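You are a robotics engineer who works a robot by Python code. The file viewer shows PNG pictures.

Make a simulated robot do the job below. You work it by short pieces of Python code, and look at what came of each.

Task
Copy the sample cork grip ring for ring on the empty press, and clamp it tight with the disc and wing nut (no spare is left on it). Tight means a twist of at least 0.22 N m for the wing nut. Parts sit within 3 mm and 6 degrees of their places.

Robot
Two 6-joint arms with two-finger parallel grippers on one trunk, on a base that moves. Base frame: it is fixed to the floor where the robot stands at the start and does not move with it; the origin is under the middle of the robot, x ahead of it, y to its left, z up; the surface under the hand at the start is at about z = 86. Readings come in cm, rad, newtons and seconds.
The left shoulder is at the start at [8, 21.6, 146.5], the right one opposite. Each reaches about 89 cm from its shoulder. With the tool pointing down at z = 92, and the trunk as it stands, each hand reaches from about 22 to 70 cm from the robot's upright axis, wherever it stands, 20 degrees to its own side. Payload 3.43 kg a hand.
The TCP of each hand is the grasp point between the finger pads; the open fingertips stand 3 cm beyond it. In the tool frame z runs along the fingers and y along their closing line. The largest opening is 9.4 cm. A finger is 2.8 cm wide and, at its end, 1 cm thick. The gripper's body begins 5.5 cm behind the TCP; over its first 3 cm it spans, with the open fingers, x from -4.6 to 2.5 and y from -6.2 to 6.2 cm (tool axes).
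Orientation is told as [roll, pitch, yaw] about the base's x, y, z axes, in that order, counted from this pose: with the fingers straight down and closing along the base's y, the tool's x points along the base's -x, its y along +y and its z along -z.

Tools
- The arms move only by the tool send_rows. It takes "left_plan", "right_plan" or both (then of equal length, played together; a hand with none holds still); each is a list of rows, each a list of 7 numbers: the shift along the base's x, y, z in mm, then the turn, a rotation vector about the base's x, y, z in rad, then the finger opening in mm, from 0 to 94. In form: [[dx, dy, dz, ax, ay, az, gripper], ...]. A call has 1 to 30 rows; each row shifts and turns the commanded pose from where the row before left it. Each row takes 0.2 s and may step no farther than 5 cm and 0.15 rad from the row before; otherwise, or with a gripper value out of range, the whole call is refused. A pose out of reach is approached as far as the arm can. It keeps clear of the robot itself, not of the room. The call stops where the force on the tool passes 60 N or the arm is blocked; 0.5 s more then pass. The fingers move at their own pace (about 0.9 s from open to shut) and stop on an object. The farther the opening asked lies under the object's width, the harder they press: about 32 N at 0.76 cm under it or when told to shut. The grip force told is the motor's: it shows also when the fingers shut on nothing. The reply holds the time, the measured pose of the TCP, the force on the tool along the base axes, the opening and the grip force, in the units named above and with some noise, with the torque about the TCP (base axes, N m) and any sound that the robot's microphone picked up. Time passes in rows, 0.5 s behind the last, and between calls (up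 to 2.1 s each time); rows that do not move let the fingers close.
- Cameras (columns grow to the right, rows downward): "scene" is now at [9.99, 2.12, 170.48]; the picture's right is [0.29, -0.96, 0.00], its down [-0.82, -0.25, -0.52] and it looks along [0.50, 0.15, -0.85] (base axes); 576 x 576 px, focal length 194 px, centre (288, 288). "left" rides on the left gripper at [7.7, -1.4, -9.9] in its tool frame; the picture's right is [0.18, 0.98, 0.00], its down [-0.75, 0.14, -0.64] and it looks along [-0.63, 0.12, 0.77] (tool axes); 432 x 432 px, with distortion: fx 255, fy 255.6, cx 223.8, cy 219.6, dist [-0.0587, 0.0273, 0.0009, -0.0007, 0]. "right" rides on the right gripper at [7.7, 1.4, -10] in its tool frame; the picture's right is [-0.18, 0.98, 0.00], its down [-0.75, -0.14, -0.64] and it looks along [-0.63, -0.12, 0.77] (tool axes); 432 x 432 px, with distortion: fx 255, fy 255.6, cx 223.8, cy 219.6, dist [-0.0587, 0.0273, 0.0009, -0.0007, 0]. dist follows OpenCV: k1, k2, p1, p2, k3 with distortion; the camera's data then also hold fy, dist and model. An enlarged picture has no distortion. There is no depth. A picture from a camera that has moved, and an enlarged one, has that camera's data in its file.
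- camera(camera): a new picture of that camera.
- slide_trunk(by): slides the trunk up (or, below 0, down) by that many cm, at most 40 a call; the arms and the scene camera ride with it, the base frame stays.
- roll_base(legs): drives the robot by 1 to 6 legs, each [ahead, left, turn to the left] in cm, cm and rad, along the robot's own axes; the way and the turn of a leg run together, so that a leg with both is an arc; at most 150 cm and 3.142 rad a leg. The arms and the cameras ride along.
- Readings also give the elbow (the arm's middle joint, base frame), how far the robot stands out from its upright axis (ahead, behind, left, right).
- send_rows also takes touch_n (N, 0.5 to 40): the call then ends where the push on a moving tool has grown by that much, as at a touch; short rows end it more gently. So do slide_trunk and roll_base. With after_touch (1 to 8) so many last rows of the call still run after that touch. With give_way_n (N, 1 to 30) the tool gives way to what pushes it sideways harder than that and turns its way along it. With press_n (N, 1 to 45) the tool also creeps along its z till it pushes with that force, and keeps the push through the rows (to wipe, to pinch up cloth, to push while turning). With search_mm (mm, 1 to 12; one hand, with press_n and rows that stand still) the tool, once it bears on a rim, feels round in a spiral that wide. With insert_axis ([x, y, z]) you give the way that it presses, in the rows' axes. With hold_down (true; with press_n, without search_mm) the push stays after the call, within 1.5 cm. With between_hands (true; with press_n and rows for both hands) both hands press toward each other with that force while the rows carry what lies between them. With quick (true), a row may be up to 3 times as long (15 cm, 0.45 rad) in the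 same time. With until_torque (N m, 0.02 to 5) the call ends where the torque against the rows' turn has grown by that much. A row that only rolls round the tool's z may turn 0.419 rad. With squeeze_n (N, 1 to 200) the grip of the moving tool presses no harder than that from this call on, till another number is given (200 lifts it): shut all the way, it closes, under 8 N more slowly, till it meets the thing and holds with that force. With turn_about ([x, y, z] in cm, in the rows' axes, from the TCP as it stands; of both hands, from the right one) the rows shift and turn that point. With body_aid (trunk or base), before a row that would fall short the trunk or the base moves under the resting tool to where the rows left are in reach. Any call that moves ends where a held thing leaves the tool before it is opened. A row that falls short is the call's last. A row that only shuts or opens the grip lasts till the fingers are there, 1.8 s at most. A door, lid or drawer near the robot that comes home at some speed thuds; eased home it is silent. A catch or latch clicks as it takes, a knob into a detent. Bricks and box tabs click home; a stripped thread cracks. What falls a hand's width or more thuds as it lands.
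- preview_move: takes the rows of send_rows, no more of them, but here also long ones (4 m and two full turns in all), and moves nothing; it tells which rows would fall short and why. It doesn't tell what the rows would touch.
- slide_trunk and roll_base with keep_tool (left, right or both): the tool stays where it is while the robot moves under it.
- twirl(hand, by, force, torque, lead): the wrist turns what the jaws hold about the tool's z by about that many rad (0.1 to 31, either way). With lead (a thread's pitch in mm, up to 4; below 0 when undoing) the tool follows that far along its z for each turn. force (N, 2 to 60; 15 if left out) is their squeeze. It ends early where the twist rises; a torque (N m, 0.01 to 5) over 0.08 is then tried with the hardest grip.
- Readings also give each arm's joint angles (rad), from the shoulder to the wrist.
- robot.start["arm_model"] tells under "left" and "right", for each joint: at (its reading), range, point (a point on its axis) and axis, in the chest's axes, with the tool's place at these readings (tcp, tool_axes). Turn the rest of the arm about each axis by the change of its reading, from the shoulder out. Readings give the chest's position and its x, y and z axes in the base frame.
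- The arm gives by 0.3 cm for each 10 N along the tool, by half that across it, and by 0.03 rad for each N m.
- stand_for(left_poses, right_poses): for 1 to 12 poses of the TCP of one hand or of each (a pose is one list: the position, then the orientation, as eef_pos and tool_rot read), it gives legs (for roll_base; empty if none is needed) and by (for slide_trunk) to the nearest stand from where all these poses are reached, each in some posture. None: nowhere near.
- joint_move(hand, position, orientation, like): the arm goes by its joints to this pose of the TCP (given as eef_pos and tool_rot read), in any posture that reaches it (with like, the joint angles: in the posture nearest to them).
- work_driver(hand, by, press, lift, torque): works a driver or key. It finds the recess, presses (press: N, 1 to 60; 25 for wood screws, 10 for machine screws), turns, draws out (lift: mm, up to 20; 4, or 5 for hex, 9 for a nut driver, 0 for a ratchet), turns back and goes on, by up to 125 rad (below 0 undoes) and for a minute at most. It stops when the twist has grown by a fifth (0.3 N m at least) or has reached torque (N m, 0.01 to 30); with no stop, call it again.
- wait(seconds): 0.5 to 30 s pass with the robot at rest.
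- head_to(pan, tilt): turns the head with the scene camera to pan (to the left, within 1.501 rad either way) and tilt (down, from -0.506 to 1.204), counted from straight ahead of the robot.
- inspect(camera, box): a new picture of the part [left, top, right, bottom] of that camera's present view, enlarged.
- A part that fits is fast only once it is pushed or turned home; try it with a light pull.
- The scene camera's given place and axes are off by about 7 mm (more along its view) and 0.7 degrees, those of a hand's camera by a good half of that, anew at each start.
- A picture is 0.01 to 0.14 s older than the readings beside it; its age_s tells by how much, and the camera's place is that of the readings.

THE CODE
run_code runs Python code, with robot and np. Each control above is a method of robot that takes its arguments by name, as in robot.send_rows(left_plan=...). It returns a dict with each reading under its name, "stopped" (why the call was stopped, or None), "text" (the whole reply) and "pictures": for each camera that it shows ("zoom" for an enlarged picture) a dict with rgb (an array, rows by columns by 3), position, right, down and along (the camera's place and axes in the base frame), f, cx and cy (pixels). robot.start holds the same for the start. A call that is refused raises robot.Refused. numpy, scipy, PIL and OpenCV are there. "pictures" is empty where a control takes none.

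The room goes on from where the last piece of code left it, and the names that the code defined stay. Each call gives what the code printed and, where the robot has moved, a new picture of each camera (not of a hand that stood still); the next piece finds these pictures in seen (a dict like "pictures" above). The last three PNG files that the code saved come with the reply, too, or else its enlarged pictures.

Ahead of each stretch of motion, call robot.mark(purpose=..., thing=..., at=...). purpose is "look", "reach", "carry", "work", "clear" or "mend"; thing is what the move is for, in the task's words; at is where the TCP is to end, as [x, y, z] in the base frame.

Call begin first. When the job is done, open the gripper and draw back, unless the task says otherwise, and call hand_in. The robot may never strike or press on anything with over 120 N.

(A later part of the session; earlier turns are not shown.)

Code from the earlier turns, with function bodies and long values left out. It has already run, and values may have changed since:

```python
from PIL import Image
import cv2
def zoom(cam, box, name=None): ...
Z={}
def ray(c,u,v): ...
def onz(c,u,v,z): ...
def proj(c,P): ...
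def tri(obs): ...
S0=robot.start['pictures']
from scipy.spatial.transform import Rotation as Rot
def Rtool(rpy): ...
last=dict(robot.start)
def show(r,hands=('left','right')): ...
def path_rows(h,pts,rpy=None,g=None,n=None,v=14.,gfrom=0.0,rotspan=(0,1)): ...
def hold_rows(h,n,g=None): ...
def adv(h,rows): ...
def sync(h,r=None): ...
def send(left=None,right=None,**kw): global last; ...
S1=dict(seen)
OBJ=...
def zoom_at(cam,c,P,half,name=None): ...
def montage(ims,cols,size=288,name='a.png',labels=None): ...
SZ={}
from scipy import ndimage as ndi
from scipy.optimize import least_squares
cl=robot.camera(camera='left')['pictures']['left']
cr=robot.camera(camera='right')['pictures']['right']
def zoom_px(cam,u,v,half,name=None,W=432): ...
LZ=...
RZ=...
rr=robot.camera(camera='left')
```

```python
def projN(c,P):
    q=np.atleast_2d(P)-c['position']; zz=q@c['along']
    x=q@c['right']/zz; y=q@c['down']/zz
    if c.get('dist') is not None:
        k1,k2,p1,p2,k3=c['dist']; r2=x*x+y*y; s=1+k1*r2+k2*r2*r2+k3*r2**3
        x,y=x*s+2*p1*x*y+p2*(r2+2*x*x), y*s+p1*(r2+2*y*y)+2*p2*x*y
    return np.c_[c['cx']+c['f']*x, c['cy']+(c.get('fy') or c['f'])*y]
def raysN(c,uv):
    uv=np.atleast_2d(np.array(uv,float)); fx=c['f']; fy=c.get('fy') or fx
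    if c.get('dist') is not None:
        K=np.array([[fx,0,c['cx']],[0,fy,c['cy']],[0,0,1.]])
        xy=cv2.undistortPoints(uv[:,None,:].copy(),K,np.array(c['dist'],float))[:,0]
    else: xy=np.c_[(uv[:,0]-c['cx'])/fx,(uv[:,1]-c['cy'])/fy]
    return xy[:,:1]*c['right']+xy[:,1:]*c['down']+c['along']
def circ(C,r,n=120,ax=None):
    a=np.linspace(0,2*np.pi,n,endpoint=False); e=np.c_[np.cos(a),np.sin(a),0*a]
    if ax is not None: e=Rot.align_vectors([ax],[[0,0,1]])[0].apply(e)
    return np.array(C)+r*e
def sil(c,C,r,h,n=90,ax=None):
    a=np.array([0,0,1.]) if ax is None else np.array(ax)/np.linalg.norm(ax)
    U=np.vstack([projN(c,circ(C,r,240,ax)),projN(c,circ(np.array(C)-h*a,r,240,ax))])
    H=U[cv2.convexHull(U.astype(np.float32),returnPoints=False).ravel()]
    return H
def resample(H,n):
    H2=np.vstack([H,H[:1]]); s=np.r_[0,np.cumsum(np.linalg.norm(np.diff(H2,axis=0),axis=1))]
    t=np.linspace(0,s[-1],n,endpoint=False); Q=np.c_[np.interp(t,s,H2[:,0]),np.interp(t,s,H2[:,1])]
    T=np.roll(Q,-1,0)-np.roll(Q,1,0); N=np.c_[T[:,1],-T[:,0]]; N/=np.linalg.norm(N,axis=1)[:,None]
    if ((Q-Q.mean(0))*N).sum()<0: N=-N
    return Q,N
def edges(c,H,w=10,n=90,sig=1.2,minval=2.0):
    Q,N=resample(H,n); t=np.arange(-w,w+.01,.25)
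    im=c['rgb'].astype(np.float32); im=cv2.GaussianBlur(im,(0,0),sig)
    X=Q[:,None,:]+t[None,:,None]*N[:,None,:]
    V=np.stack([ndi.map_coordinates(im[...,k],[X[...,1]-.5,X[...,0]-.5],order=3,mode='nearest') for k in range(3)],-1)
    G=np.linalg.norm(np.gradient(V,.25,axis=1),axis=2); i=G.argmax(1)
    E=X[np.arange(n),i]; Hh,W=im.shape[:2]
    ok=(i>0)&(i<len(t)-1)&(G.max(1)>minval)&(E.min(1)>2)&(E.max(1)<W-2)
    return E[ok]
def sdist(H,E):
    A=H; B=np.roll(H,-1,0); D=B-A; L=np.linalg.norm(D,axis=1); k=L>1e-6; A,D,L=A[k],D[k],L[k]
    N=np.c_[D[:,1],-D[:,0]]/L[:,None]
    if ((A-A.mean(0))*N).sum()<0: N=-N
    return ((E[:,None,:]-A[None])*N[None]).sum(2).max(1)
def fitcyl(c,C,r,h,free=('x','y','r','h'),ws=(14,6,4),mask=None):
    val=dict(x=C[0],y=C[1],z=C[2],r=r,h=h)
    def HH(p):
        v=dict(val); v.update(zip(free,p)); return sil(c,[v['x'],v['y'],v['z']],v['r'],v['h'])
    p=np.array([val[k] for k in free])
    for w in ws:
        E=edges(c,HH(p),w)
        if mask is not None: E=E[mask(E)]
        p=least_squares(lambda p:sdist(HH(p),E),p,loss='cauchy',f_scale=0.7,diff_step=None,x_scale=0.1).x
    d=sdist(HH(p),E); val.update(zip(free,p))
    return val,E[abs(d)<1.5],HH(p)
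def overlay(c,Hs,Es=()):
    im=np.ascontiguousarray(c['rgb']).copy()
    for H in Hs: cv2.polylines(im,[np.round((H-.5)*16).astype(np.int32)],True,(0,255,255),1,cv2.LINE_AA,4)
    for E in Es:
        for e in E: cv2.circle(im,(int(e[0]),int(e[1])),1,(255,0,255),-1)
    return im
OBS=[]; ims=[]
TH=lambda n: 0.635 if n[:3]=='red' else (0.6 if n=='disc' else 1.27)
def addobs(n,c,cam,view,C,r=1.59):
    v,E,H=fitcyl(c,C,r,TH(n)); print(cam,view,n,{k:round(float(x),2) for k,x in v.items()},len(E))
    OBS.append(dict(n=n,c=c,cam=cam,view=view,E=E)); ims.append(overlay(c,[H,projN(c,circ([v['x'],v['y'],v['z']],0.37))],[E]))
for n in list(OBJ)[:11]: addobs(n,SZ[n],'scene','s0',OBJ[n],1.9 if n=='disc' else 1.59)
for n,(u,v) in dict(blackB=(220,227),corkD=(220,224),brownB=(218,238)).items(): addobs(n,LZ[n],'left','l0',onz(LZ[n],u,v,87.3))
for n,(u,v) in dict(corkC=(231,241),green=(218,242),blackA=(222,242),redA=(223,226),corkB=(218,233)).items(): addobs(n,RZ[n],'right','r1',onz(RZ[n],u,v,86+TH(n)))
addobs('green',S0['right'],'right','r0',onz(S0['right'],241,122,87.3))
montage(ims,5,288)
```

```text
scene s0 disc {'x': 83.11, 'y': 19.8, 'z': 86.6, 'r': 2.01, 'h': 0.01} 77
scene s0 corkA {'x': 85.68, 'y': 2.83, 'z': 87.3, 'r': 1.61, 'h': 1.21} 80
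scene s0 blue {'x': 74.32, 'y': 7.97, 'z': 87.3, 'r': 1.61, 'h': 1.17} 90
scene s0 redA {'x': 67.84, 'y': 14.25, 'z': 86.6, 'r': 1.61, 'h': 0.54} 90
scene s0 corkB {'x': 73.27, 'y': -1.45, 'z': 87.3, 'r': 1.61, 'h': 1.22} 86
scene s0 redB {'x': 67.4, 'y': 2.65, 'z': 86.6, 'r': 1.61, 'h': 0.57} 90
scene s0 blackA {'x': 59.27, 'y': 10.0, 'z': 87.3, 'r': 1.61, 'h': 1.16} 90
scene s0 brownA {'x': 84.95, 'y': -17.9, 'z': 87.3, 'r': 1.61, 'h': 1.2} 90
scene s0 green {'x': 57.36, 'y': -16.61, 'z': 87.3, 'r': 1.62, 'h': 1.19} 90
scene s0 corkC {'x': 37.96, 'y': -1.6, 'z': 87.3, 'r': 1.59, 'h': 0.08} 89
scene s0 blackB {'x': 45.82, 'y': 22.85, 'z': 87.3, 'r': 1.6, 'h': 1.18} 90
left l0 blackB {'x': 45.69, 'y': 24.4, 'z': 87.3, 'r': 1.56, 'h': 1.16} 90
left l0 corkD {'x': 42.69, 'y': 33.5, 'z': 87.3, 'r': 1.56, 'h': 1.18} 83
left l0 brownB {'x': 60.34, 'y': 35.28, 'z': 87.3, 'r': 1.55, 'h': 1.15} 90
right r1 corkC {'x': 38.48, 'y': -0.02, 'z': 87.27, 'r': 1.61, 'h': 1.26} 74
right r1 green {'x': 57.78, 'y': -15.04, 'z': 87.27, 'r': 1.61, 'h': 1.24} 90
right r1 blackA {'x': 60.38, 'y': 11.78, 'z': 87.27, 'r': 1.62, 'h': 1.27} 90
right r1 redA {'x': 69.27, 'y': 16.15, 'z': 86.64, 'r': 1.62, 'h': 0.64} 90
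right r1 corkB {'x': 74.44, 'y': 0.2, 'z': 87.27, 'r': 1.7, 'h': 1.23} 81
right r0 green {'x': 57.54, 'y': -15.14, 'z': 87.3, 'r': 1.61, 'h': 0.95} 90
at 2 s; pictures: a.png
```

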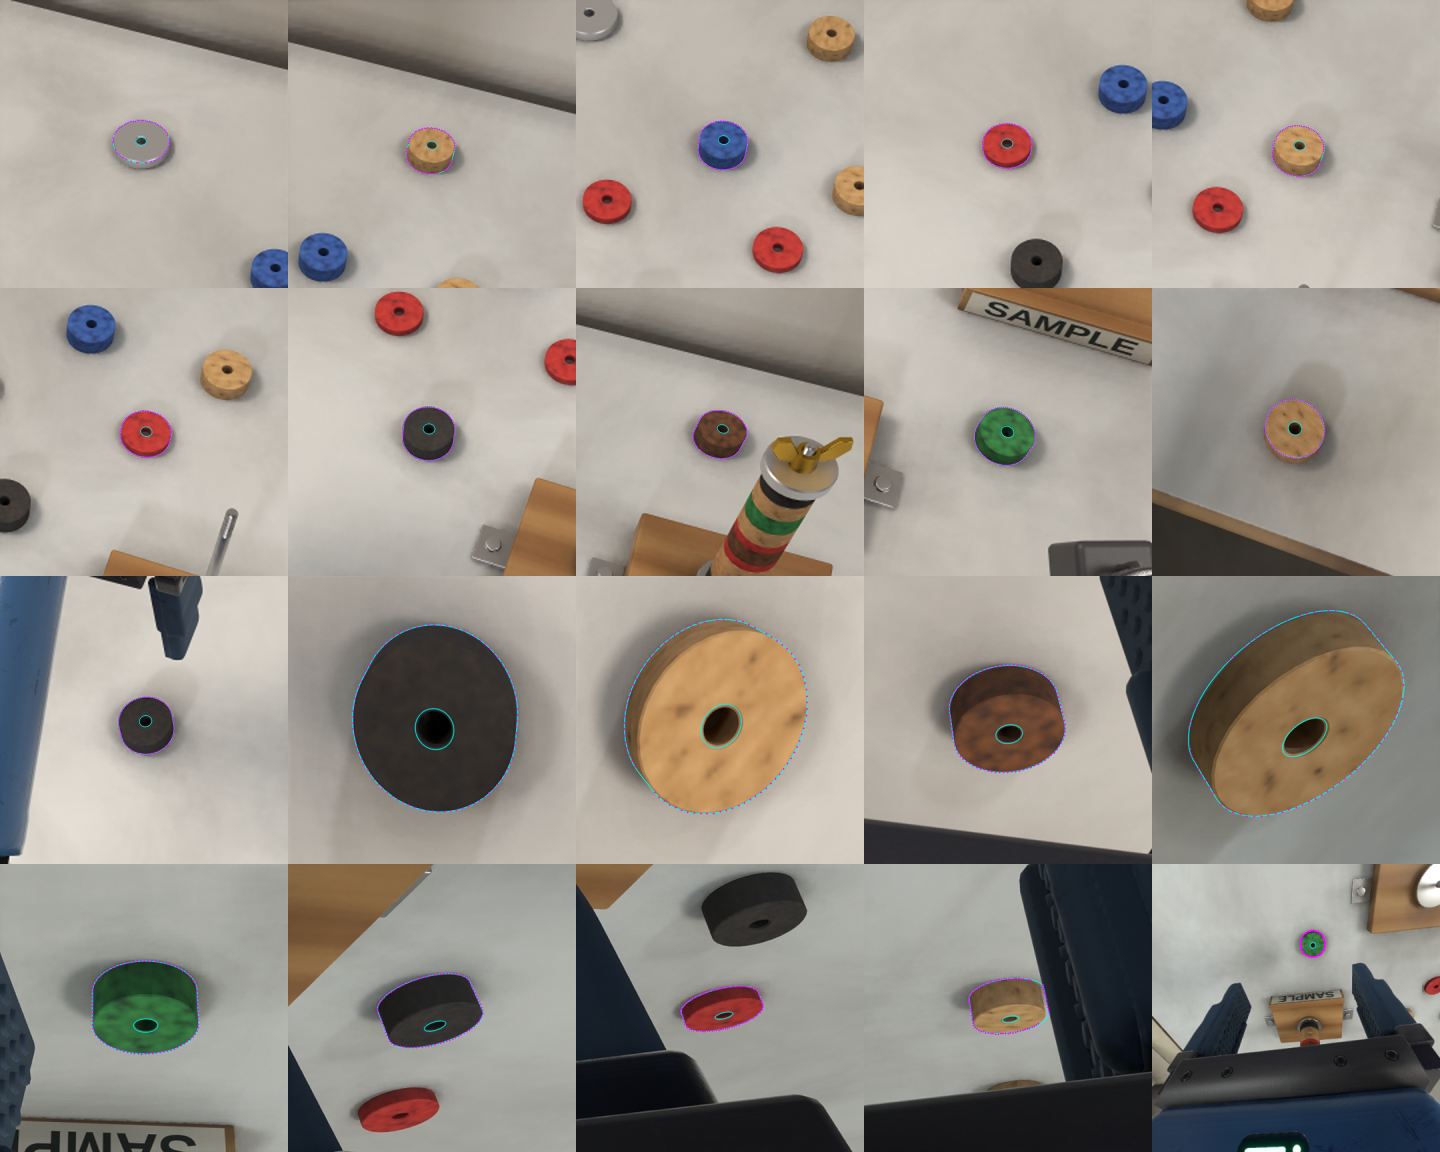

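```python
def camR(c):
    M=np.c_[c['right'],c['down'],c['along']]; U,_,Vt=np.linalg.svd(M); return U@Vt
PT=[]   # point observations
def addpt(n,c,cam,view,C,r=None,sa=0.0006,sr=0.006):
    X=camR(c).T@(np.array(C)-c['position'])
    PT.append(dict(n=n,cam=cam,view=view,pos=np.array(c['position']),R=camR(c),d=X/np.linalg.norm(X),k=None if r is None else np.linalg.norm(X)/r,sa=sa,sr=sr))
def ringobs(n,c,cam,view,C,r=1.6,fixh=True,mask=None,sa=0.0006,sr=0.006,ws=(14,6,4),add=True):
    v,E,H=fitcyl(c,C,r,TH(n)-0.06,free=('x','y','r') if fixh else ('x','y','r','h'),mask=mask,ws=ws)
    if add: addpt(n,c,cam,view,[v['x'],v['y'],v['z']],None if n=='disc' else v['r'],sa,sr)
    return v,E,overlay(c,[H,projN(c,circ([v['x'],v['y'],v['z']],0.37))],[E])
for n in list(OBJ)[:11]:
    v,E,H=fitcyl(SZ[n],OBJ[n],2.0 if n=='disc' else 1.6,TH(n)); addpt(n,SZ[n],'scene','s0',[v['x'],v['y'],v['z']],None if n=='disc' else v['r'],0.0004,0.015)
for n,(u,v) in dict(blackB=(220,227),corkD=(220,224),brownB=(218,238)).items(): ringobs(n,LZ[n],'left','l0',onz(LZ[n],u,v,87.3),fixh=False)
for n,(u,v) in dict(corkC=(231,241),green=(218,242),blackA=(222,242),redA=(223,226)).items(): ringobs(n,RZ[n],'right','r1',onz(RZ[n],u,v,86+TH(n)),fixh=False)
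addpt('corkB',RZ['corkB'],'right','r1',onz(RZ['corkB'],218,233,87.3),None,0.001)
ringobs('green',S0['right'],'right','r0',onz(S0['right'],241,122,87.3),sa=0.002,sr=0.03,ws=(3,2))
# partial views from the left camera
m1=lambda E:(E[:,0]-185)*(-1.05)-(E[:,1]-295)*1.0>8
v,E,o1=ringobs('blackA',LZ['blackA'],'left','l0',onz(LZ['blackA'],250,268,87.3),mask=m1,sa=0.003,sr=0.05,add=False);print(v)
montage([o1],1,432)
def bundle(verbose=True,extra=None):
    global CAL,POS,TZ,RR,VIEW
    cams=['scene','left','right']; names=sorted({o['n'] for o in PT}); views=sorted({o['view'] for o in PT})
    isring=lambda n: n.split('_')[0] in OBJ and n[:3]!='rod' or n[:4] in('cork','brow')
    def un(p):
        cal={c:p[6*i:6*i+6] for i,c in enumerate(cams)}; k=18; tz,rr=p[k],p[k+1]; k+=2
        pos={n:p[k+3*i:k+3*i+3] for i,n in enumerate(names)}; k+=3*len(names)
        vw={v:p[k+6*i:k+6*i+6] for i,v in enumerate(views)}
        return cal,tz,rr,pos,vw
    def res(p,parts=False):
        cal,tz,rr,pos,vw=un(p); out=[]; det=[]
        RM={}
        for o in PT:
            q=cal[o['cam']]+vw[o['view']]
            if o['view'] not in RM: RM[o['view']]=Rot.from_rotvec(q[3:]).as_matrix()
            X=RM[o['view']].T@(o['R'].T@(pos[o['n']]-o['pos'])-q[:3]); L=np.linalg.norm(X)
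            e=list((X/L-o['d'])/o['sa'])
            if o['k']: e.append((L/(o['k']*rr)-1)/o['sr'])
            out+=e; det.append((o['view'],o['n'],np.round(e,1)))
        for c in cams:
            s=1 if c=='scene' else .6
            out+=list(cal[c][:3]/(np.array([.5,.5,.9])*s))+list(cal[c][3:]/(0.009*s))
        for v in views: out+=list(vw[v][:3]/0.04)+list(vw[v][3:]/0.0012)
        for n in names:
            if isring(n): out.append((pos[n][2]-tz-TH(n)+0.02)/(0.1 if n=='disc' else 0.02))
        out+=[(tz-TZP[0])/TZP[1],(rr-1.6)/0.02]
        if extra: out+=extra(cal,tz,rr,pos)
        return det if parts else np.array(out)
    p0=[0]*18+[86,1.6]
    for n in names:
        o=[o for o in PT if o['n']==n][0]; d=o['R']@o['d']; z=103 if n=='rodtop' else 87.2
        p0+=list(o['pos']+d*(z-o['pos'][2])/d[2])
    p0+=[0]*(6*len(views))
    s=least_squares(res,np.array(p0,float),loss='soft_l1',f_scale=2,x_scale='jac')
    CAL,TZ,RR,POS,VIEW=un(s.x); sd=np.sqrt(np.diag(np.linalg.pinv(s.jac.T@s.jac))); c2,t2,r2,p2,_=un(sd)
    print('table',round(TZ,2),'+-',round(t2,2),'R',round(RR,3),'cost',round(s.cost,1))
    for c in cams: print(c,CAL[c][:3],np.degrees(CAL[c][3:]),'+-',c2[c][:3],np.degrees(c2[c][3:]))
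    if verbose:
        for n in names: print(n,POS[n],p2[n])
    for d in res(s.x,True):
        if abs(d[2]).max()>2.5: print('  big',d)
TZP=(86,0.5)
bundle()
```

```text
{'x': np.float64(58.350824039943156), 'y': np.float64(12.63170188781651), 'z': np.float64(87.3), 'r': np.float64(2.514889106198372), 'h': 1.21}
table 85.83 +- 0.21 R 1.602 cost 6.0
scene [-0.18  0.17  0.39] [ 0.35 -0.65  0.62] +- [0.41 0.41 0.48] [0.27 0.27 0.25]
left [-0.06  0.32 -0.18] [-0.23  0.01  0.01] +- [0.25 0.25 0.28] [0.29 0.3  0.3 ]
right [-0.03 -0.17 -0.2 ] [ 0.51  0.08 -0.23] +- [0.21 0.21 0.25] [0.16 0.21 0.17]
blackA [59.43 11.41 87.09] [0.25 0.24 0.22]
blackB [46.09 24.35 87.08] [0.28 0.26 0.22]
blue [74.45  9.33 87.08] [0.29 0.26 0.22]
brownA [ 84.62 -16.48  87.08] [0.31 0.27 0.22]
brownB [61.2  35.56 87.08] [0.31 0.32 0.22]
corkA [85.74  4.15 87.08] [0.33 0.28 0.22]
corkB [73.25 -0.08 87.08] [0.27 0.24 0.22]
corkC [37.99 -0.12 87.08] [0.22 0.21 0.21]
corkD [43.02 33.69 87.08] [0.28 0.29 0.22]
disc [83.44 21.18 86.41] [0.38 0.31 0.24]
green [ 57.17 -15.08  87.09] [0.2  0.21 0.21]
redA [68.04 15.64 86.45] [0.29 0.26 0.22]
redB [67.4   4.04 86.45] [0.26 0.24 0.22]
at 2 s; pictures: a.png
```

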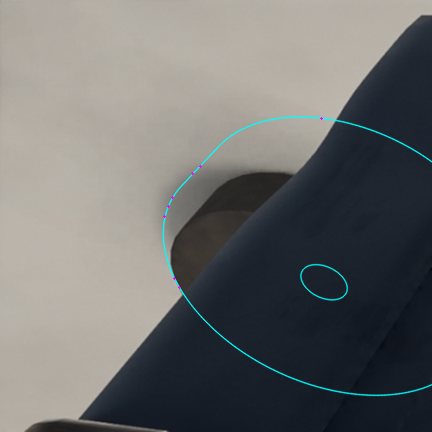

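```python
def fix(c,cam,view=None):
    q=CAL[cam]+(VIEW[view] if view in VIEW else 0); R=camR(c); R2=R@Rot.from_rotvec(q[3:]).as_matrix()
    d=dict(c); d['position']=c['position']+R@q[:3]; d['right'],d['down'],d['along']=R2.T; return d
AM=robot.start['arm_model']
def fk(h,q):
    m=AM[h]; R=np.eye(3); t=np.zeros(3); pts=[]
    for i in range(7):
        a=np.array(m['axis'][i]); p=np.array(m['point'][i]); pts.append(R@p+t)
        if np.linalg.norm(a)<.5: continue
        Ri=Rot.from_rotvec(a*(q[i]-m['at'][i])).as_matrix()
        t=R@(p-Ri@p)+t; R=R@Ri
    return R@np.array(m['tcp'])+t, R@np.array(m['tool_axes']).T, pts
def ik(h,p,rpy,chest=(0.12,-0.02,146.45),head=0.,q0=None):
    m=AM[h]; Rh=Rot.from_euler('z',head).as_matrix(); pt=Rh.T@(np.array(p)-chest); Rt=Rh.T@Rtool(rpy); idx=[0,1,3,4,5,6]
    def f(x):
        q=np.zeros(7); q[idx]=x; a,b,_=fk(h,q); return np.r_[a-pt,30*Rot.from_matrix(b@Rt.T).as_rotvec()]
    rg=np.array(m['range'])[idx]
    s=least_squares(f,np.clip(np.array(m['at'] if q0 is None else q0)[idx],rg[:,0]+.01,rg[:,1]-.01),bounds=(rg[:,0],rg[:,1])); q=np.zeros(7); q[idx]=s.x
    return q,np.linalg.norm(s.fun)
print(fk('right',last['right_joint angles'])[0]+last['chest position'])
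Z['tipL']=zoom('left',[80,120,170,210],'a.png'); Z['tipL2']=zoom('left',[270,150,360,240],'b.png')
Image.fromarray(SZ['rodbase']['rgb']).resize((1152,1152),Image.BICUBIC).save('c.png')
```

```text
[ 39.26 -14.98 100.14]
at 2 s; pictures: a.png, b.png, c.png
```

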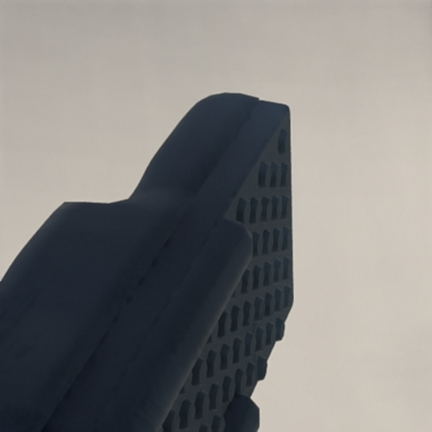

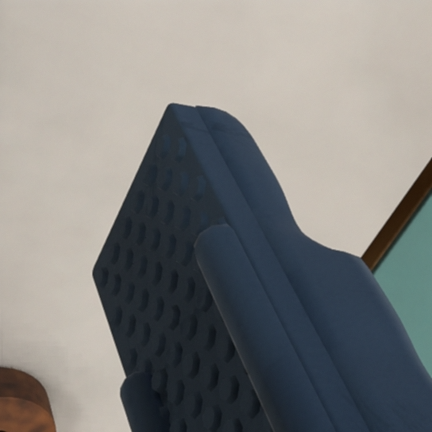

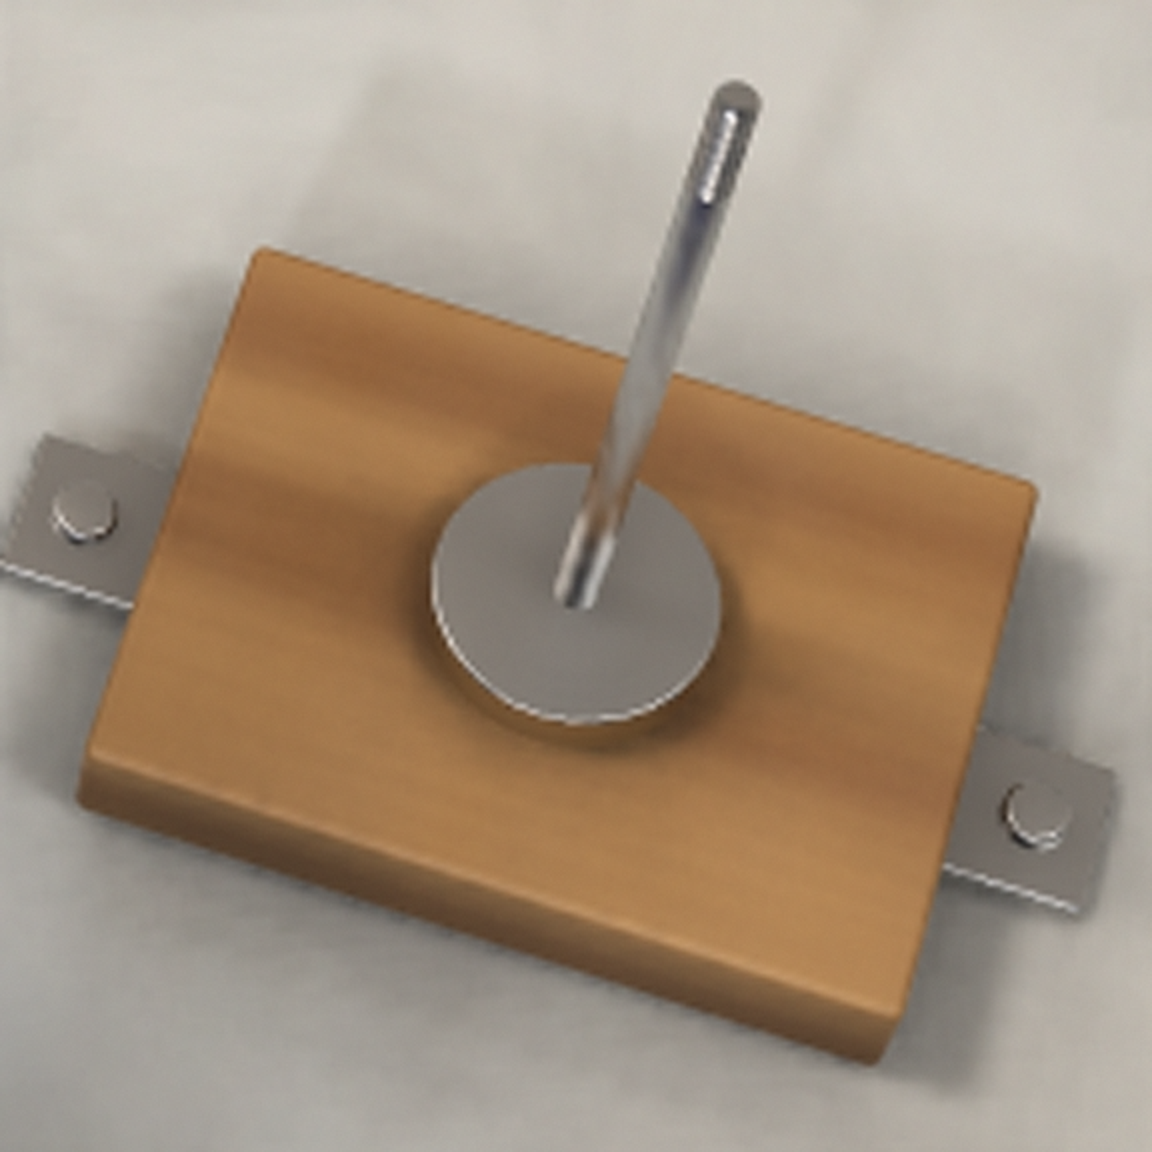

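```python
MOUNT={'left':dict(position=np.array([7.7,-1.4,-9.9]),right=np.array([0.1833,0.9831,0]),down=np.array([-0.7537,0.1405,-0.642]),along=np.array([-0.6311,0.1177,0.7667])),
       'right':dict(position=np.array([7.7,1.4,-10.]),right=np.array([-0.1833,0.9831,0]),down=np.array([-0.7537,-0.1405,-0.642]),along=np.array([-0.6311,-0.1177,0.7667]))}
def intool(c,h,cal=True):
    d=dict(c); d.update(MOUNT[h]); return fix(d,h) if cal else d
def ony(c,u,v,y):
    p,d=ray(c,u,v); return p+d*(y-p[1])/d[1]
for cal in (False,True):
  for z,pts,y in ((Z['tipL'],[(289,104),(293,305),(250,232)],-4.7),(Z['tipL2'],[(170,104),(93,274),(196,243)],4.7)):
    print([ony(intool(z,'left',cal),u,v,y) for u,v in pts])
c=fix(SZ['rodbase'],'scene','s0')
b1=onz(c,880/2,1066/2,TZ); print('board corner bottom',b1)
def height_over(c,u,v,xy):
    p,d=ray(c,u,v); t=((np.array(xy)-p[:2])@d[:2])/(d[:2]@d[:2]); return p+t*d
t1=height_over(c,902/2,1018/2,b1[:2]); print(t1)
for u,v in ((902,1018),(1040,484),(257,246),(88,750)): print(onz(c,u/2,v/2,t1[2]))
rb=onz(c,577/2,592/2,t1[2]+0.8); print('rod base',rb, 'top',height_over(c,738/2,100/2,rb[:2]))
c=fix(Z['s1'],'scene','s0'); sb=onz(c,229,392,t1[2]+0.8); print('sample',sb,height_over(c,389,110,sb[:2]),height_over(c,369,146,sb[:2]))
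c=fix(Z['c'],'scene','s0'); print('nut',onz(c,430,453,TZ+1.2),onz(c,444,409,TZ+2.3),onz(c,425,490,TZ+2.0))
c=fix(Z['r1n'],'right','r1'); print(tri([(c,218,213),(fix(Z['c'],'scene','s0'),430,453)]))
c=fix(Z['all1'],'scene','s0'); print('table edge',onz(c,0,424,TZ),onz(c,300,532,TZ),onz(c,30,3,TZ),onz(c,555,130,TZ))
```

```text
[array([ 1.74, -4.7 ,  2.73]), array([-0.84, -4.7 ,  2.66]), array([ 1.05, -4.7 ,  1.08])]
[array([1.35, 4.7 , 3.35]), array([-1.39,  4.7 ,  3.4 ]), array([0.75, 4.7 , 1.21])]
[array([ 1.6 , -4.7 ,  2.28]), array([-0.96, -4.7 ,  2.2 ]), array([ 0.92, -4.7 ,  0.63])]
[array([1.14, 4.7 , 3.04]), array([-1.62,  4.7 ,  3.08]), array([0.53, 4.7 , 0.89])]
board corner bottom [47.92 -7.22 85.83]
[47.93 -7.2  87.6 ]
[47.93 -7.2  87.6 ]
[56.88 -7.76 87.6 ]
[57.6   4.24 87.6 ]
[48.73  4.76 87.6 ]
rod base [52.79 -1.5  88.4 ] top [ 52.8   -1.47 102.43]
sample [ 70.79 -17.79  88.4 ] [ 70.83 -17.67 102.47] [ 70.82 -17.7  100.88]
nut [ 42.77 -13.98  87.03] [ 44.74 -14.13  88.13] [ 40.57 -13.83  87.83]
(array([ 42.85, -14.02,  86.84]), [np.float64(0.0), np.float64(0.0)])
table edge [32.98  9.69 85.83] [ 31.16 -21.55  85.83] [93.43 22.93 85.83] [ 89.94 -48.49  85.83]
at 2 s; pictures: none, as the robot has not moved
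```

```python
Z['tipR']=zoom('right',[130,160,194,224]); Z['tipR2']=zoom('right',[245,143,309,207])
Z['tipL']=zoom('left',[100,130,164,194]); Z['tipL2']=zoom('left',[270,158,334,222])
g=lambda z:np.clip((z['rgb']/255.)**0.55*255,0,255).astype(np.uint8)
montage([g(Z[k]) for k in('tipL','tipL2','tipR','tipR2')],2,648)
Image.fromarray(g(S0['right'])[130:250,100:340]).resize((1440,720),Image.BICUBIC).save('b.png')
```

```text
at 2 s; pictures: a.png, b.png
```

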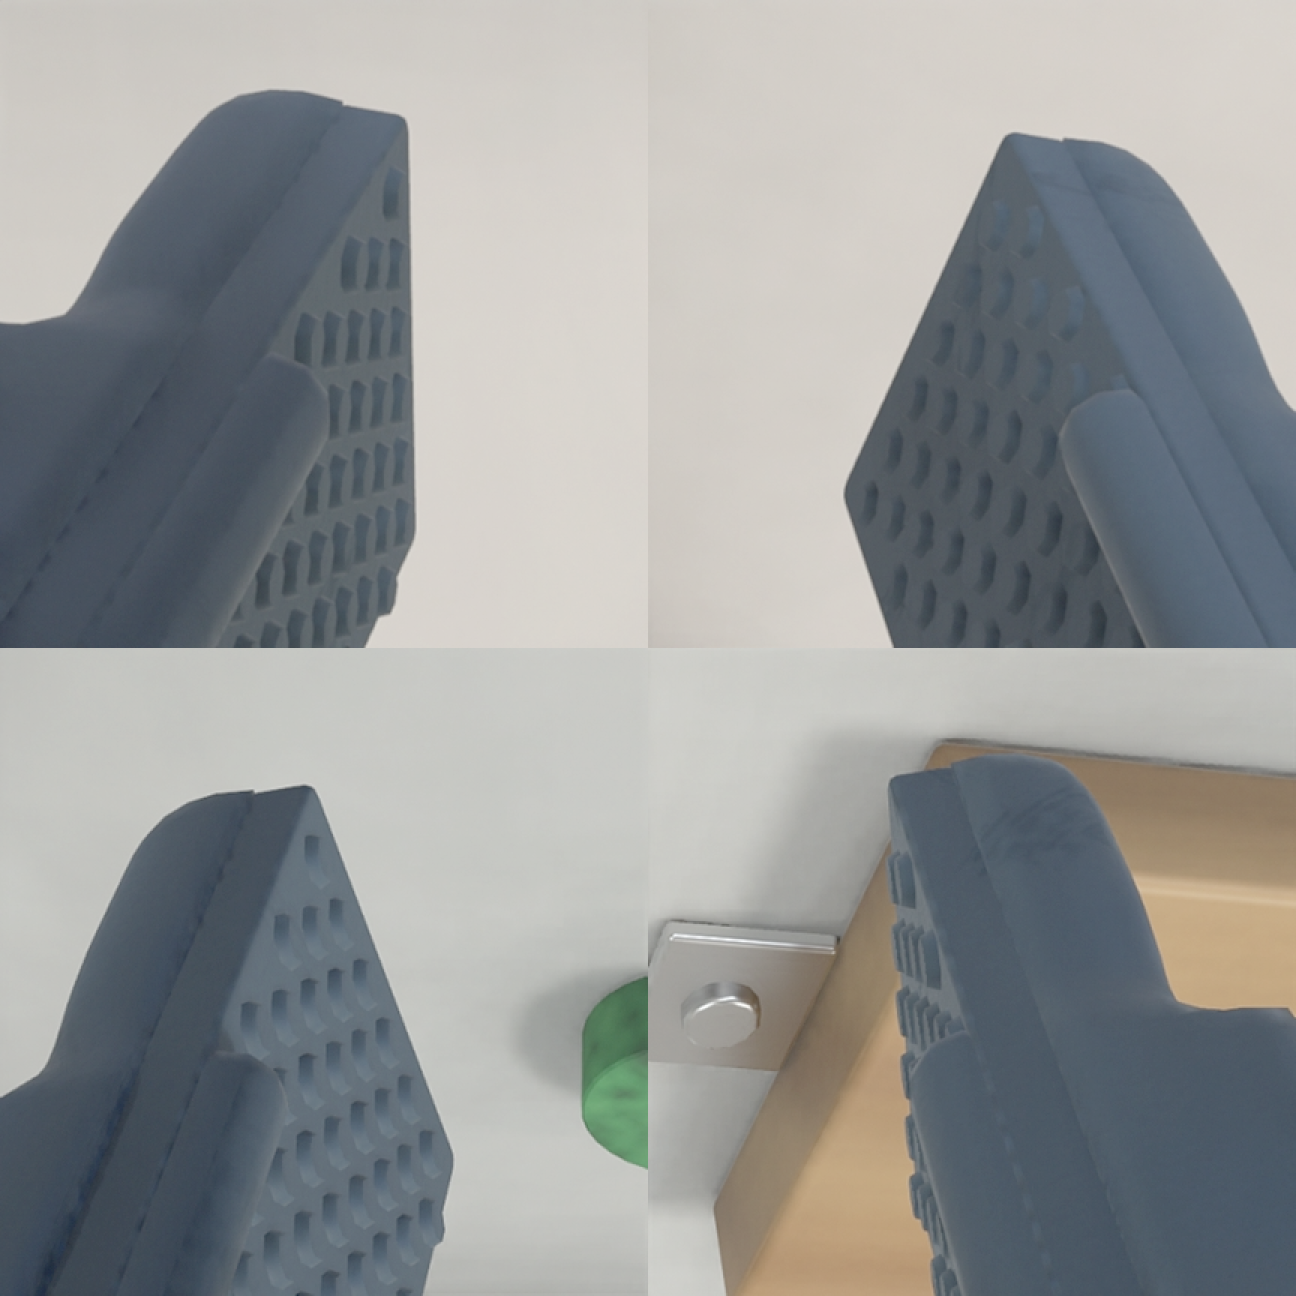

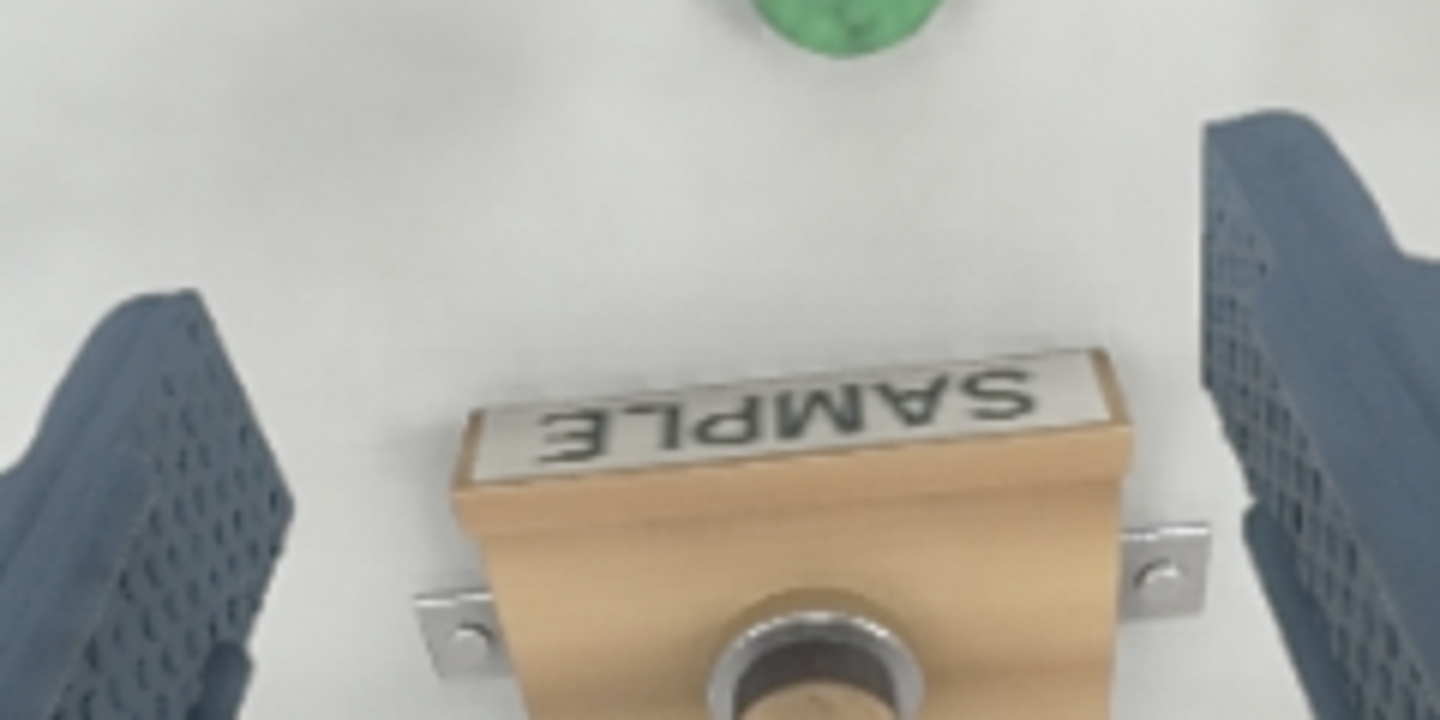

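```python
TIPS=[]
def addtip(h,c,u,v,sx,sy,gw):
    d=intool(c,h,False); X=camR(d).T@ray(d,u,v)[1]; TIPS.append(dict(h=h,d=X,sx=sx,sy=sy,g=gw,R=camR(d),pos=d['position']))
k=432/648
addtip('left',Z['tipL'],408*k,115*k,1,-1,9.4); addtip('left',Z['tipL'],416*k,535*k,-1,-1,9.4)
addtip('left',Z['tipL2'],(1009-648)*k,132*k,1,1,9.4); addtip('left',Z['tipL2'],(843-648)*k,492*k,-1,1,9.4)
addtip('right',Z['tipR'],312*k,(784-648)*k,1,-1,5.99); addtip('right',Z['tipR'],455*k,(1162-648)*k,-1,-1,5.99)
addtip('right',Z['tipR2'],(888-648)*k,(776-648)*k,1,1,5.99)
for (u,v,sx,sy) in ((196,288,1,-1),(296,508,-1,-1),(1203,123,1,1),(1202,385,-1,1)): addtip('right',S0['right'],100+u/6,130+v/6,sx,sy,9.4)
def bundle(verbose=True):
    global CAL,POS,TZ,RR,VIEW,TIP
    cams=['scene','left','right']; names=sorted({o['n'] for o in PT}); views=sorted({o['view'] for o in PT})
    isring=lambda n: n[:3] in('cor','bro','red','bla','blu','gre','dis')
    def un(p):
        cal={c:p[6*i:6*i+6] for i,c in enumerate(cams)}; k=18; tz,rr=p[k],p[k+1]; tip=p[k+2:k+5]; k+=5
        pos={n:p[k+3*i:k+3*i+3] for i,n in enumerate(names)}; k+=3*len(names)
        vw={v:p[k+6*i:k+6*i+6] for i,v in enumerate(views)}
        return cal,tz,rr,pos,vw,tip
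    def res(p,parts=False):
        cal,tz,rr,pos,vw,tip=un(p); out=[]; det=[]; RM={}
        for o in PT:
            q=cal[o['cam']]+vw[o['view']]
            if o['view'] not in RM: RM[o['view']]=cv2.Rodrigues(q[3:])[0]
            X=RM[o['view']].T@(o['R'].T@(pos[o['n']]-o['pos'])-q[:3]); L=np.linalg.norm(X)
            e=list((X/L-o['d'])/o['sa'])
            if o['k']: e.append((L/(o['k']*rr)-1)/o['sr'])
            out+=e
            if parts: det.append((o['view'],o['n'],np.round(e,1)))
        for o in TIPS:
            q=cal[o['h']]; P=np.array([o['sx']*tip[0],o['sy']*(o['g']/2+tip[1]),tip[2]])
            X=cv2.Rodrigues(q[3:])[0].T@(o['R'].T@(P-o['pos'])-q[:3]); e=list((X/np.linalg.norm(X)-o['d'])/0.003); out+=e
            if parts: det.append((o['h'],'tip',np.round(e,1)))
        for c in cams:
            s=1 if c=='scene' else .6
            out+=list(cal[c][:3]/(np.array([.5,.5,.9])*s))+list(cal[c][3:]/(0.009*s))
        for v in views: out+=list(vw[v][:3]/0.04)+list(vw[v][3:]/0.0012)
        for n in names:
            if isring(n): out.append((pos[n][2]-tz-TH(n)+0.02)/(0.1 if n=='disc' else 0.02))
        if 'rodtop' in pos and 'rodbase' in pos: out+=list((pos['rodtop']-pos['rodbase'])[:2]/0.02)
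        if 'rodbase' in pos: out.append((pos['rodbase'][2]-tz-2.6)/0.2)
        out+=[(tz-TZP[0])/TZP[1],(rr-1.6)/0.02,(tip[0]-1.38)/0.05,(tip[1]-0.1)/0.08,(tip[2]-3.0)/0.1]
        return det if parts else np.array(out)
    p0=[0]*18+[86,1.6,1.38,0.1,3.0]
    for n in names:
        o=[o for o in PT if o['n']==n][0]; d=o['R']@o['d']; z=102.5 if n=='rodtop' else 87.2
        p0+=list(POS[n] if n in POS else o['pos']+d*(z-o['pos'][2])/d[2])
    p0+=[0]*(6*len(views))
    s=least_squares(res,np.array(p0,float),loss='soft_l1',f_scale=2,x_scale='jac')
    CAL,TZ,RR,POS,VIEW,TIP=un(s.x); sd=np.sqrt(np.diag(np.linalg.pinv(s.jac.T@s.jac))); c2,t2,r2,p2,_,_=un(sd)
    print('table',round(TZ,2),'+-',round(t2,2),'R',round(RR,3),'tip',TIP,'cost',round(s.cost,1))
    for c in cams: print(c,CAL[c][:3],np.degrees(CAL[c][3:]),'+-',c2[c][:3],np.degrees(c2[c][3:]))
    for n in names:
        if verbose is True or n in verbose: print(n,POS[n],p2[n])
    for d in res(s.x,True):
        if abs(d[2]).max()>2.5: print('  big',d)
c=SZ['rodbase']; addpt('rodbase',c,'scene','s0',onz(c,577/2,592/2,88),None,0.0005); addpt('rodtop',c,'scene','s0',onz(c,738/2,100/2,88),None,0.0008)
bundle()
import itertools
def tcp_for(C,pitch,yaw,loc=(0.6,0,2.4)): return np.array(C)-Rtool([0,pitch,yaw])@np.array(loc)
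def margin(h,q):
    rg=np.array(AM[h]['range']); i=[0,1,3,4,5,6]; return np.min(np.minimum(q-rg[:,0],rg[:,1]-q)[i])
for pitch,bx,dz in ((-0.35,0,0),(-0.35,0,-8),(-0.45,0,-8),(-0.45,5,-8),(-0.45,10,-3),(-0.35,8,-3)):
    print('pitch',pitch,'base',bx,'trunk',dz); ch=(0.12+bx,0,146.45+dz)
    for h,ns in (('left',['rodtop','blackB','corkD','redA','brownB','redB','corkB','corkA','blackA','disc']),('right',['rodtop','corkC','redB','green','corkB','corkA'])):
        o=[]
        for n in ns:
            C=POS[n]+([0,0,2.5] if n=='rodtop' else [0,0,-.5]); sh=np.array([ch[0]+8,21.6 if h=='left' else -21.6]); yaw=np.arctan2(*(C[:2]-sh)[::-1])
            q,e=ik(h,tcp_for(C,pitch,yaw),[0,pitch,yaw],ch); o.append(f"{n}:{'%.2f'%margin(h,q) if e<.05 else 'X%.1f'%e}")
        print('  ',h,' '.join(o))
```

```text
table 85.87 +- 0.13 R 1.596 tip [1.38 0.09 2.99] cost 11.6
scene [-0.31  0.44  0.8 ] [ 0.49 -0.73  0.34] +- [0.34 0.41 0.26] [0.26 0.22 0.15]
left [ 0.06  0.21 -0.26] [-0.27  0.13 -0.2 ] +- [0.09 0.1  0.14] [0.28 0.29 0.22]
right [ 0.33 -0.22 -0.02] [ 0.44  0.21 -0.41] +- [0.05 0.07 0.14] [0.15 0.16 0.11]
blackA [59.33 11.68 87.12] [0.11 0.07 0.13]
blackB [45.96 24.48 87.12] [0.1  0.07 0.13]
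blue [74.32  9.69 87.12] [0.16 0.1  0.13]
brownA [ 84.61 -15.96  87.12] [0.22 0.12 0.13]
brownB [61.   35.73 87.12] [0.16 0.12 0.13]
corkA [85.61  4.59 87.12] [0.21 0.12 0.13]
corkB [73.17  0.32 87.12] [0.15 0.08 0.13]
corkC [38.02  0.12 87.12] [0.1  0.06 0.13]
corkD [42.85 33.78 87.12] [0.1  0.09 0.13]
disc [83.23 21.54 86.45] [0.22 0.13 0.16]
green [ 57.22 -14.68  87.12] [0.11 0.06 0.13]
redA [67.9  15.93 86.48] [0.14 0.09 0.13]
redB [67.32  4.39 86.48] [0.13 0.08 0.13]
rodbase [52.76 -1.18 88.47] [0.15 0.07 0.24]
rodtop [ 52.76  -1.17 102.36] [0.15 0.07 0.27]
pitch -0.35 base 0 trunk 0
   left rodtop:0.23 blackB:0.72 corkD:0.73 redA:0.77 brownB:0.84 redB:0.62 corkB:X3.4 corkA:X12.1 blackA:0.80 disc:X9.0
   right rodtop:0.21 corkC:0.73 redB:X0.8 green:0.77 corkB:X3.6 corkA:X14.2
pitch -0.35 base 0 trunk -8
   left rodtop:0.00 blackB:0.47 corkD:0.47 redA:0.70 brownB:0.58 redB:0.74 corkB:0.34 corkA:X8.8 blackA:0.55 disc:X5.5
   right rodtop:X0.4 corkC:0.47 redB:0.81 green:0.52 corkB:0.24 corkA:X10.9
pitch -0.45 base 0 trunk -8
   left rodtop:0.09 blackB:0.53 corkD:0.50 redA:0.78 brownB:0.68 redB:0.81 corkB:0.64 corkA:X7.5 blackA:0.65 disc:X4.2
   right rodtop:0.08 corkC:0.50 redB:0.89 green:0.63 corkB:0.61 corkA:X9.6
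pitch -0.45 base 5 trunk -8
   left rodtop:0.03 blackB:0.41 corkD:0.39 redA:0.70 brownB:0.63 redB:0.73 corkB:0.84 corkA:X3.4 blackA:0.62 disc:X0.1
   right rodtop:0.02 corkC:0.41 redB:0.78 green:0.60 corkB:0.85 corkA:X5.6
pitch -0.45 base 10 trunk -3
   left rodtop:0.16 blackB:0.47 corkD:0.46 redA:0.81 brownB:0.76 redB:0.83 corkB:0.90 corkA:X1.6 blackA:0.76 disc:0.63
   right rodtop:0.16 corkC:0.49 redB:0.87 green:0.72 corkB:0.91 corkA:X3.9
pitch -0.35 base 8 trunk -3
   left rodtop:0.06 blackB:0.52 corkD:0.51 redA:0.72 brownB:0.66 redB:0.75 corkB:0.87 corkA:X4.4 blackA:0.64 disc:X1.2
   right rodtop:0.05 corkC:0.53 redB:0.81 green:0.63 corkB:0.88 corkA:X6.7
at 2 s; pictures: none, as the robot has not moved
```

```python
def grasp_pose(n,h,pitch=-0.35,yaw=None,ahead=0.8,clear=0.2,C=None,tz=None):
    C=POS[n] if C is None else np.array(C); ch=last['chest position']
    if yaw is None: yaw=float(np.arctan2(C[1]-ch[1]-(21.6 if h=='left' else -21.6),C[0]-ch[0]-8))
    R=Rtool([0,pitch,yaw]); corner=R@np.array([1.38,0,3.0]); fw=np.array([np.cos(yaw),np.sin(yaw),0])
    p=np.array([C[0],C[1],(TZ if tz is None else tz)+clear])-fw*ahead-corner
    return p,[0,pitch,yaw]
def camtcp(c,h):
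    Rc=camR(c); Rm=camR(MOUNT[h]); Rt=Rc@Rm.T
    return c['position']-Rt@MOUNT[h]['position'], Rt
p,rpy=grasp_pose('blackB','left',clear=0.3,yaw=0.0); print(p,rpy)
rows=path_rows('left',[p+[0,0,3],p],rpy,g=48,n=8,rotspan=(0,.75))
print(robot.preview_move(left_plan=rows)['text'])
robot.mark(purpose="reach",thing="black ring (1st)",at=[float(x) for x in p])
r=send(left=rows)
print(r['pictures'].keys())
def look_table_ring(n,h,view,add=True,name='a.png'):
    c=robot.camera(camera=h)['pictures'][h]; z=zoom_at(h,fix(c,h),POS[n]-[0,0,.5],48)
    zf=fix(z,h); 
    uv=projN(zf,POS[n])[0]; C0=onz(z,uv[0],uv[1],POS[n][2])
    v,E,o=ringobs(n,z,h,view,C0,r=(2.0 if n=='disc' else 1.6)*np.linalg.norm(C0-z['position'])/np.linalg.norm(POS[n]-zf['position']),add=add)
    X=camR(z).T@(np.array([v['x'],v['y'],v['z']])-z['position'])*(2.0 if n=='disc' else RR)/v['r']; W=zf['position']+camR(zf)@X
    t,Rt=camtcp(z,h); corner=t+Rt@np.array([1.38,0,3.0]); y=Rt[:,1]; fw=np.cross(y,[0,0,1])
    print(n,'seen at',W,'npts',len(E),'camtcp',t,'ahead %.2f side %.2f clear %.2f'%((W-corner)@fw,(W-corner)@y,corner[2]-(W[2]-TH(n)+0.02)))
    Image.fromarray(o).save(name); return W,z
W,z=look_table_ring('blackB','left','l1')
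```

```text
[45.43 24.48 89.46] [0, -0.35, 0.0]
every row is in reach
t 3.8 stopped None chest [0.12, -0.03, 146.45]
left pos [45.43, 24.44, 89.42] rot [0.0, -0.348, 0.002] F [0.9, -0.5, -0.1] T [-0.02, -0.01, -0.01] w 4.81 gf 0.0 | cmd [45.43 24.48 89.46]
dict_keys([])
blackB seen at [46.05 24.53 87.2 ] npts 89 camtcp [45.3  24.42 89.51] ahead 1.01 side 0.11 clear 0.27
at 4 s; pictures: scene, left, a.png
```

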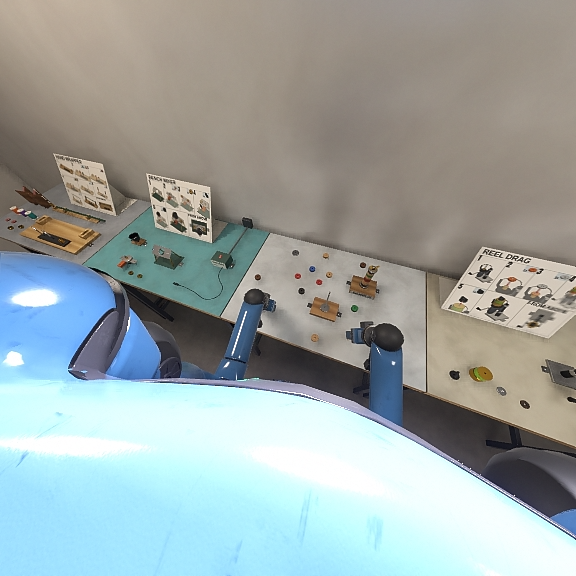

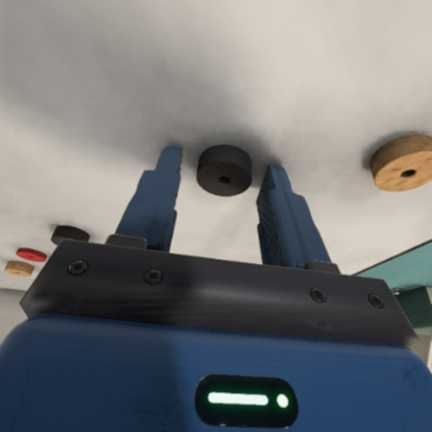

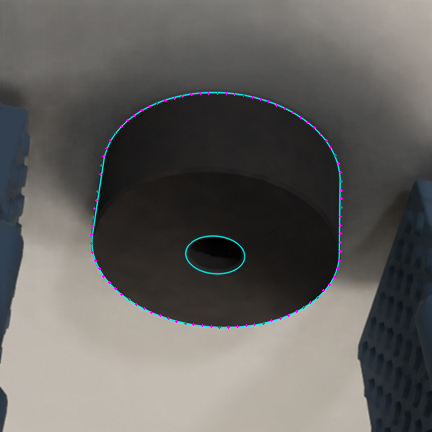

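```python
def extra_obs(h,view,names,half=30,name='b.png'):
    c=robot.camera(camera=h)['pictures'][h]; ims=[]
    for n in names:
        z=zoom_at(h,fix(c,h),POS[n]-[0,0,.4],half if h!='scene' else 18); zf=fix(z,h); uv=projN(zf,POS[n])[0]; C0=onz(z,uv[0],uv[1],POS[n][2])
        v,E,o=ringobs(n,z,h,view,C0,r=1.6*np.linalg.norm(C0-z['position'])/np.linalg.norm(POS[n]-zf['position']),fixh=False,ws=(20,8,4),sr=0.01); ims.append(o); print(n,len(E),round(v['h']/v['r']*1.6,2))
    montage(ims,min(4,len(ims)),288,name)
extra_obs('left','l1',['redB','corkB'])
extra_obs('scene','s0',['brownB'],name='c.png')
robot.mark(purpose="reach",thing="black ring (1st)",at=[45.55,24.55,89.36])
r=send(left=[[1.3,0.8,-1.0,0,0,0,28],[0,0,0,0,0,0,28],[0,0,0,0,0,0,28]])
z=zoom_px('left',222,172,60,'a.png')
```

```text
redB 78 0.6
corkB 39 1.65
brownB 90 1.16
t 4.5 stopped None chest [0.11, -0.03, 146.45]
left pos [45.4, 24.45, 89.42] rot [0.0, -0.348, 0.002] F [1.2, 0.6, 0.6] T [-0.01, -0.01, 0.02] w 3.15 gf 10.5 | cmd [45.56 24.56 89.36]
at 5 s; pictures: scene, left, b.png, c.png, a.png
```

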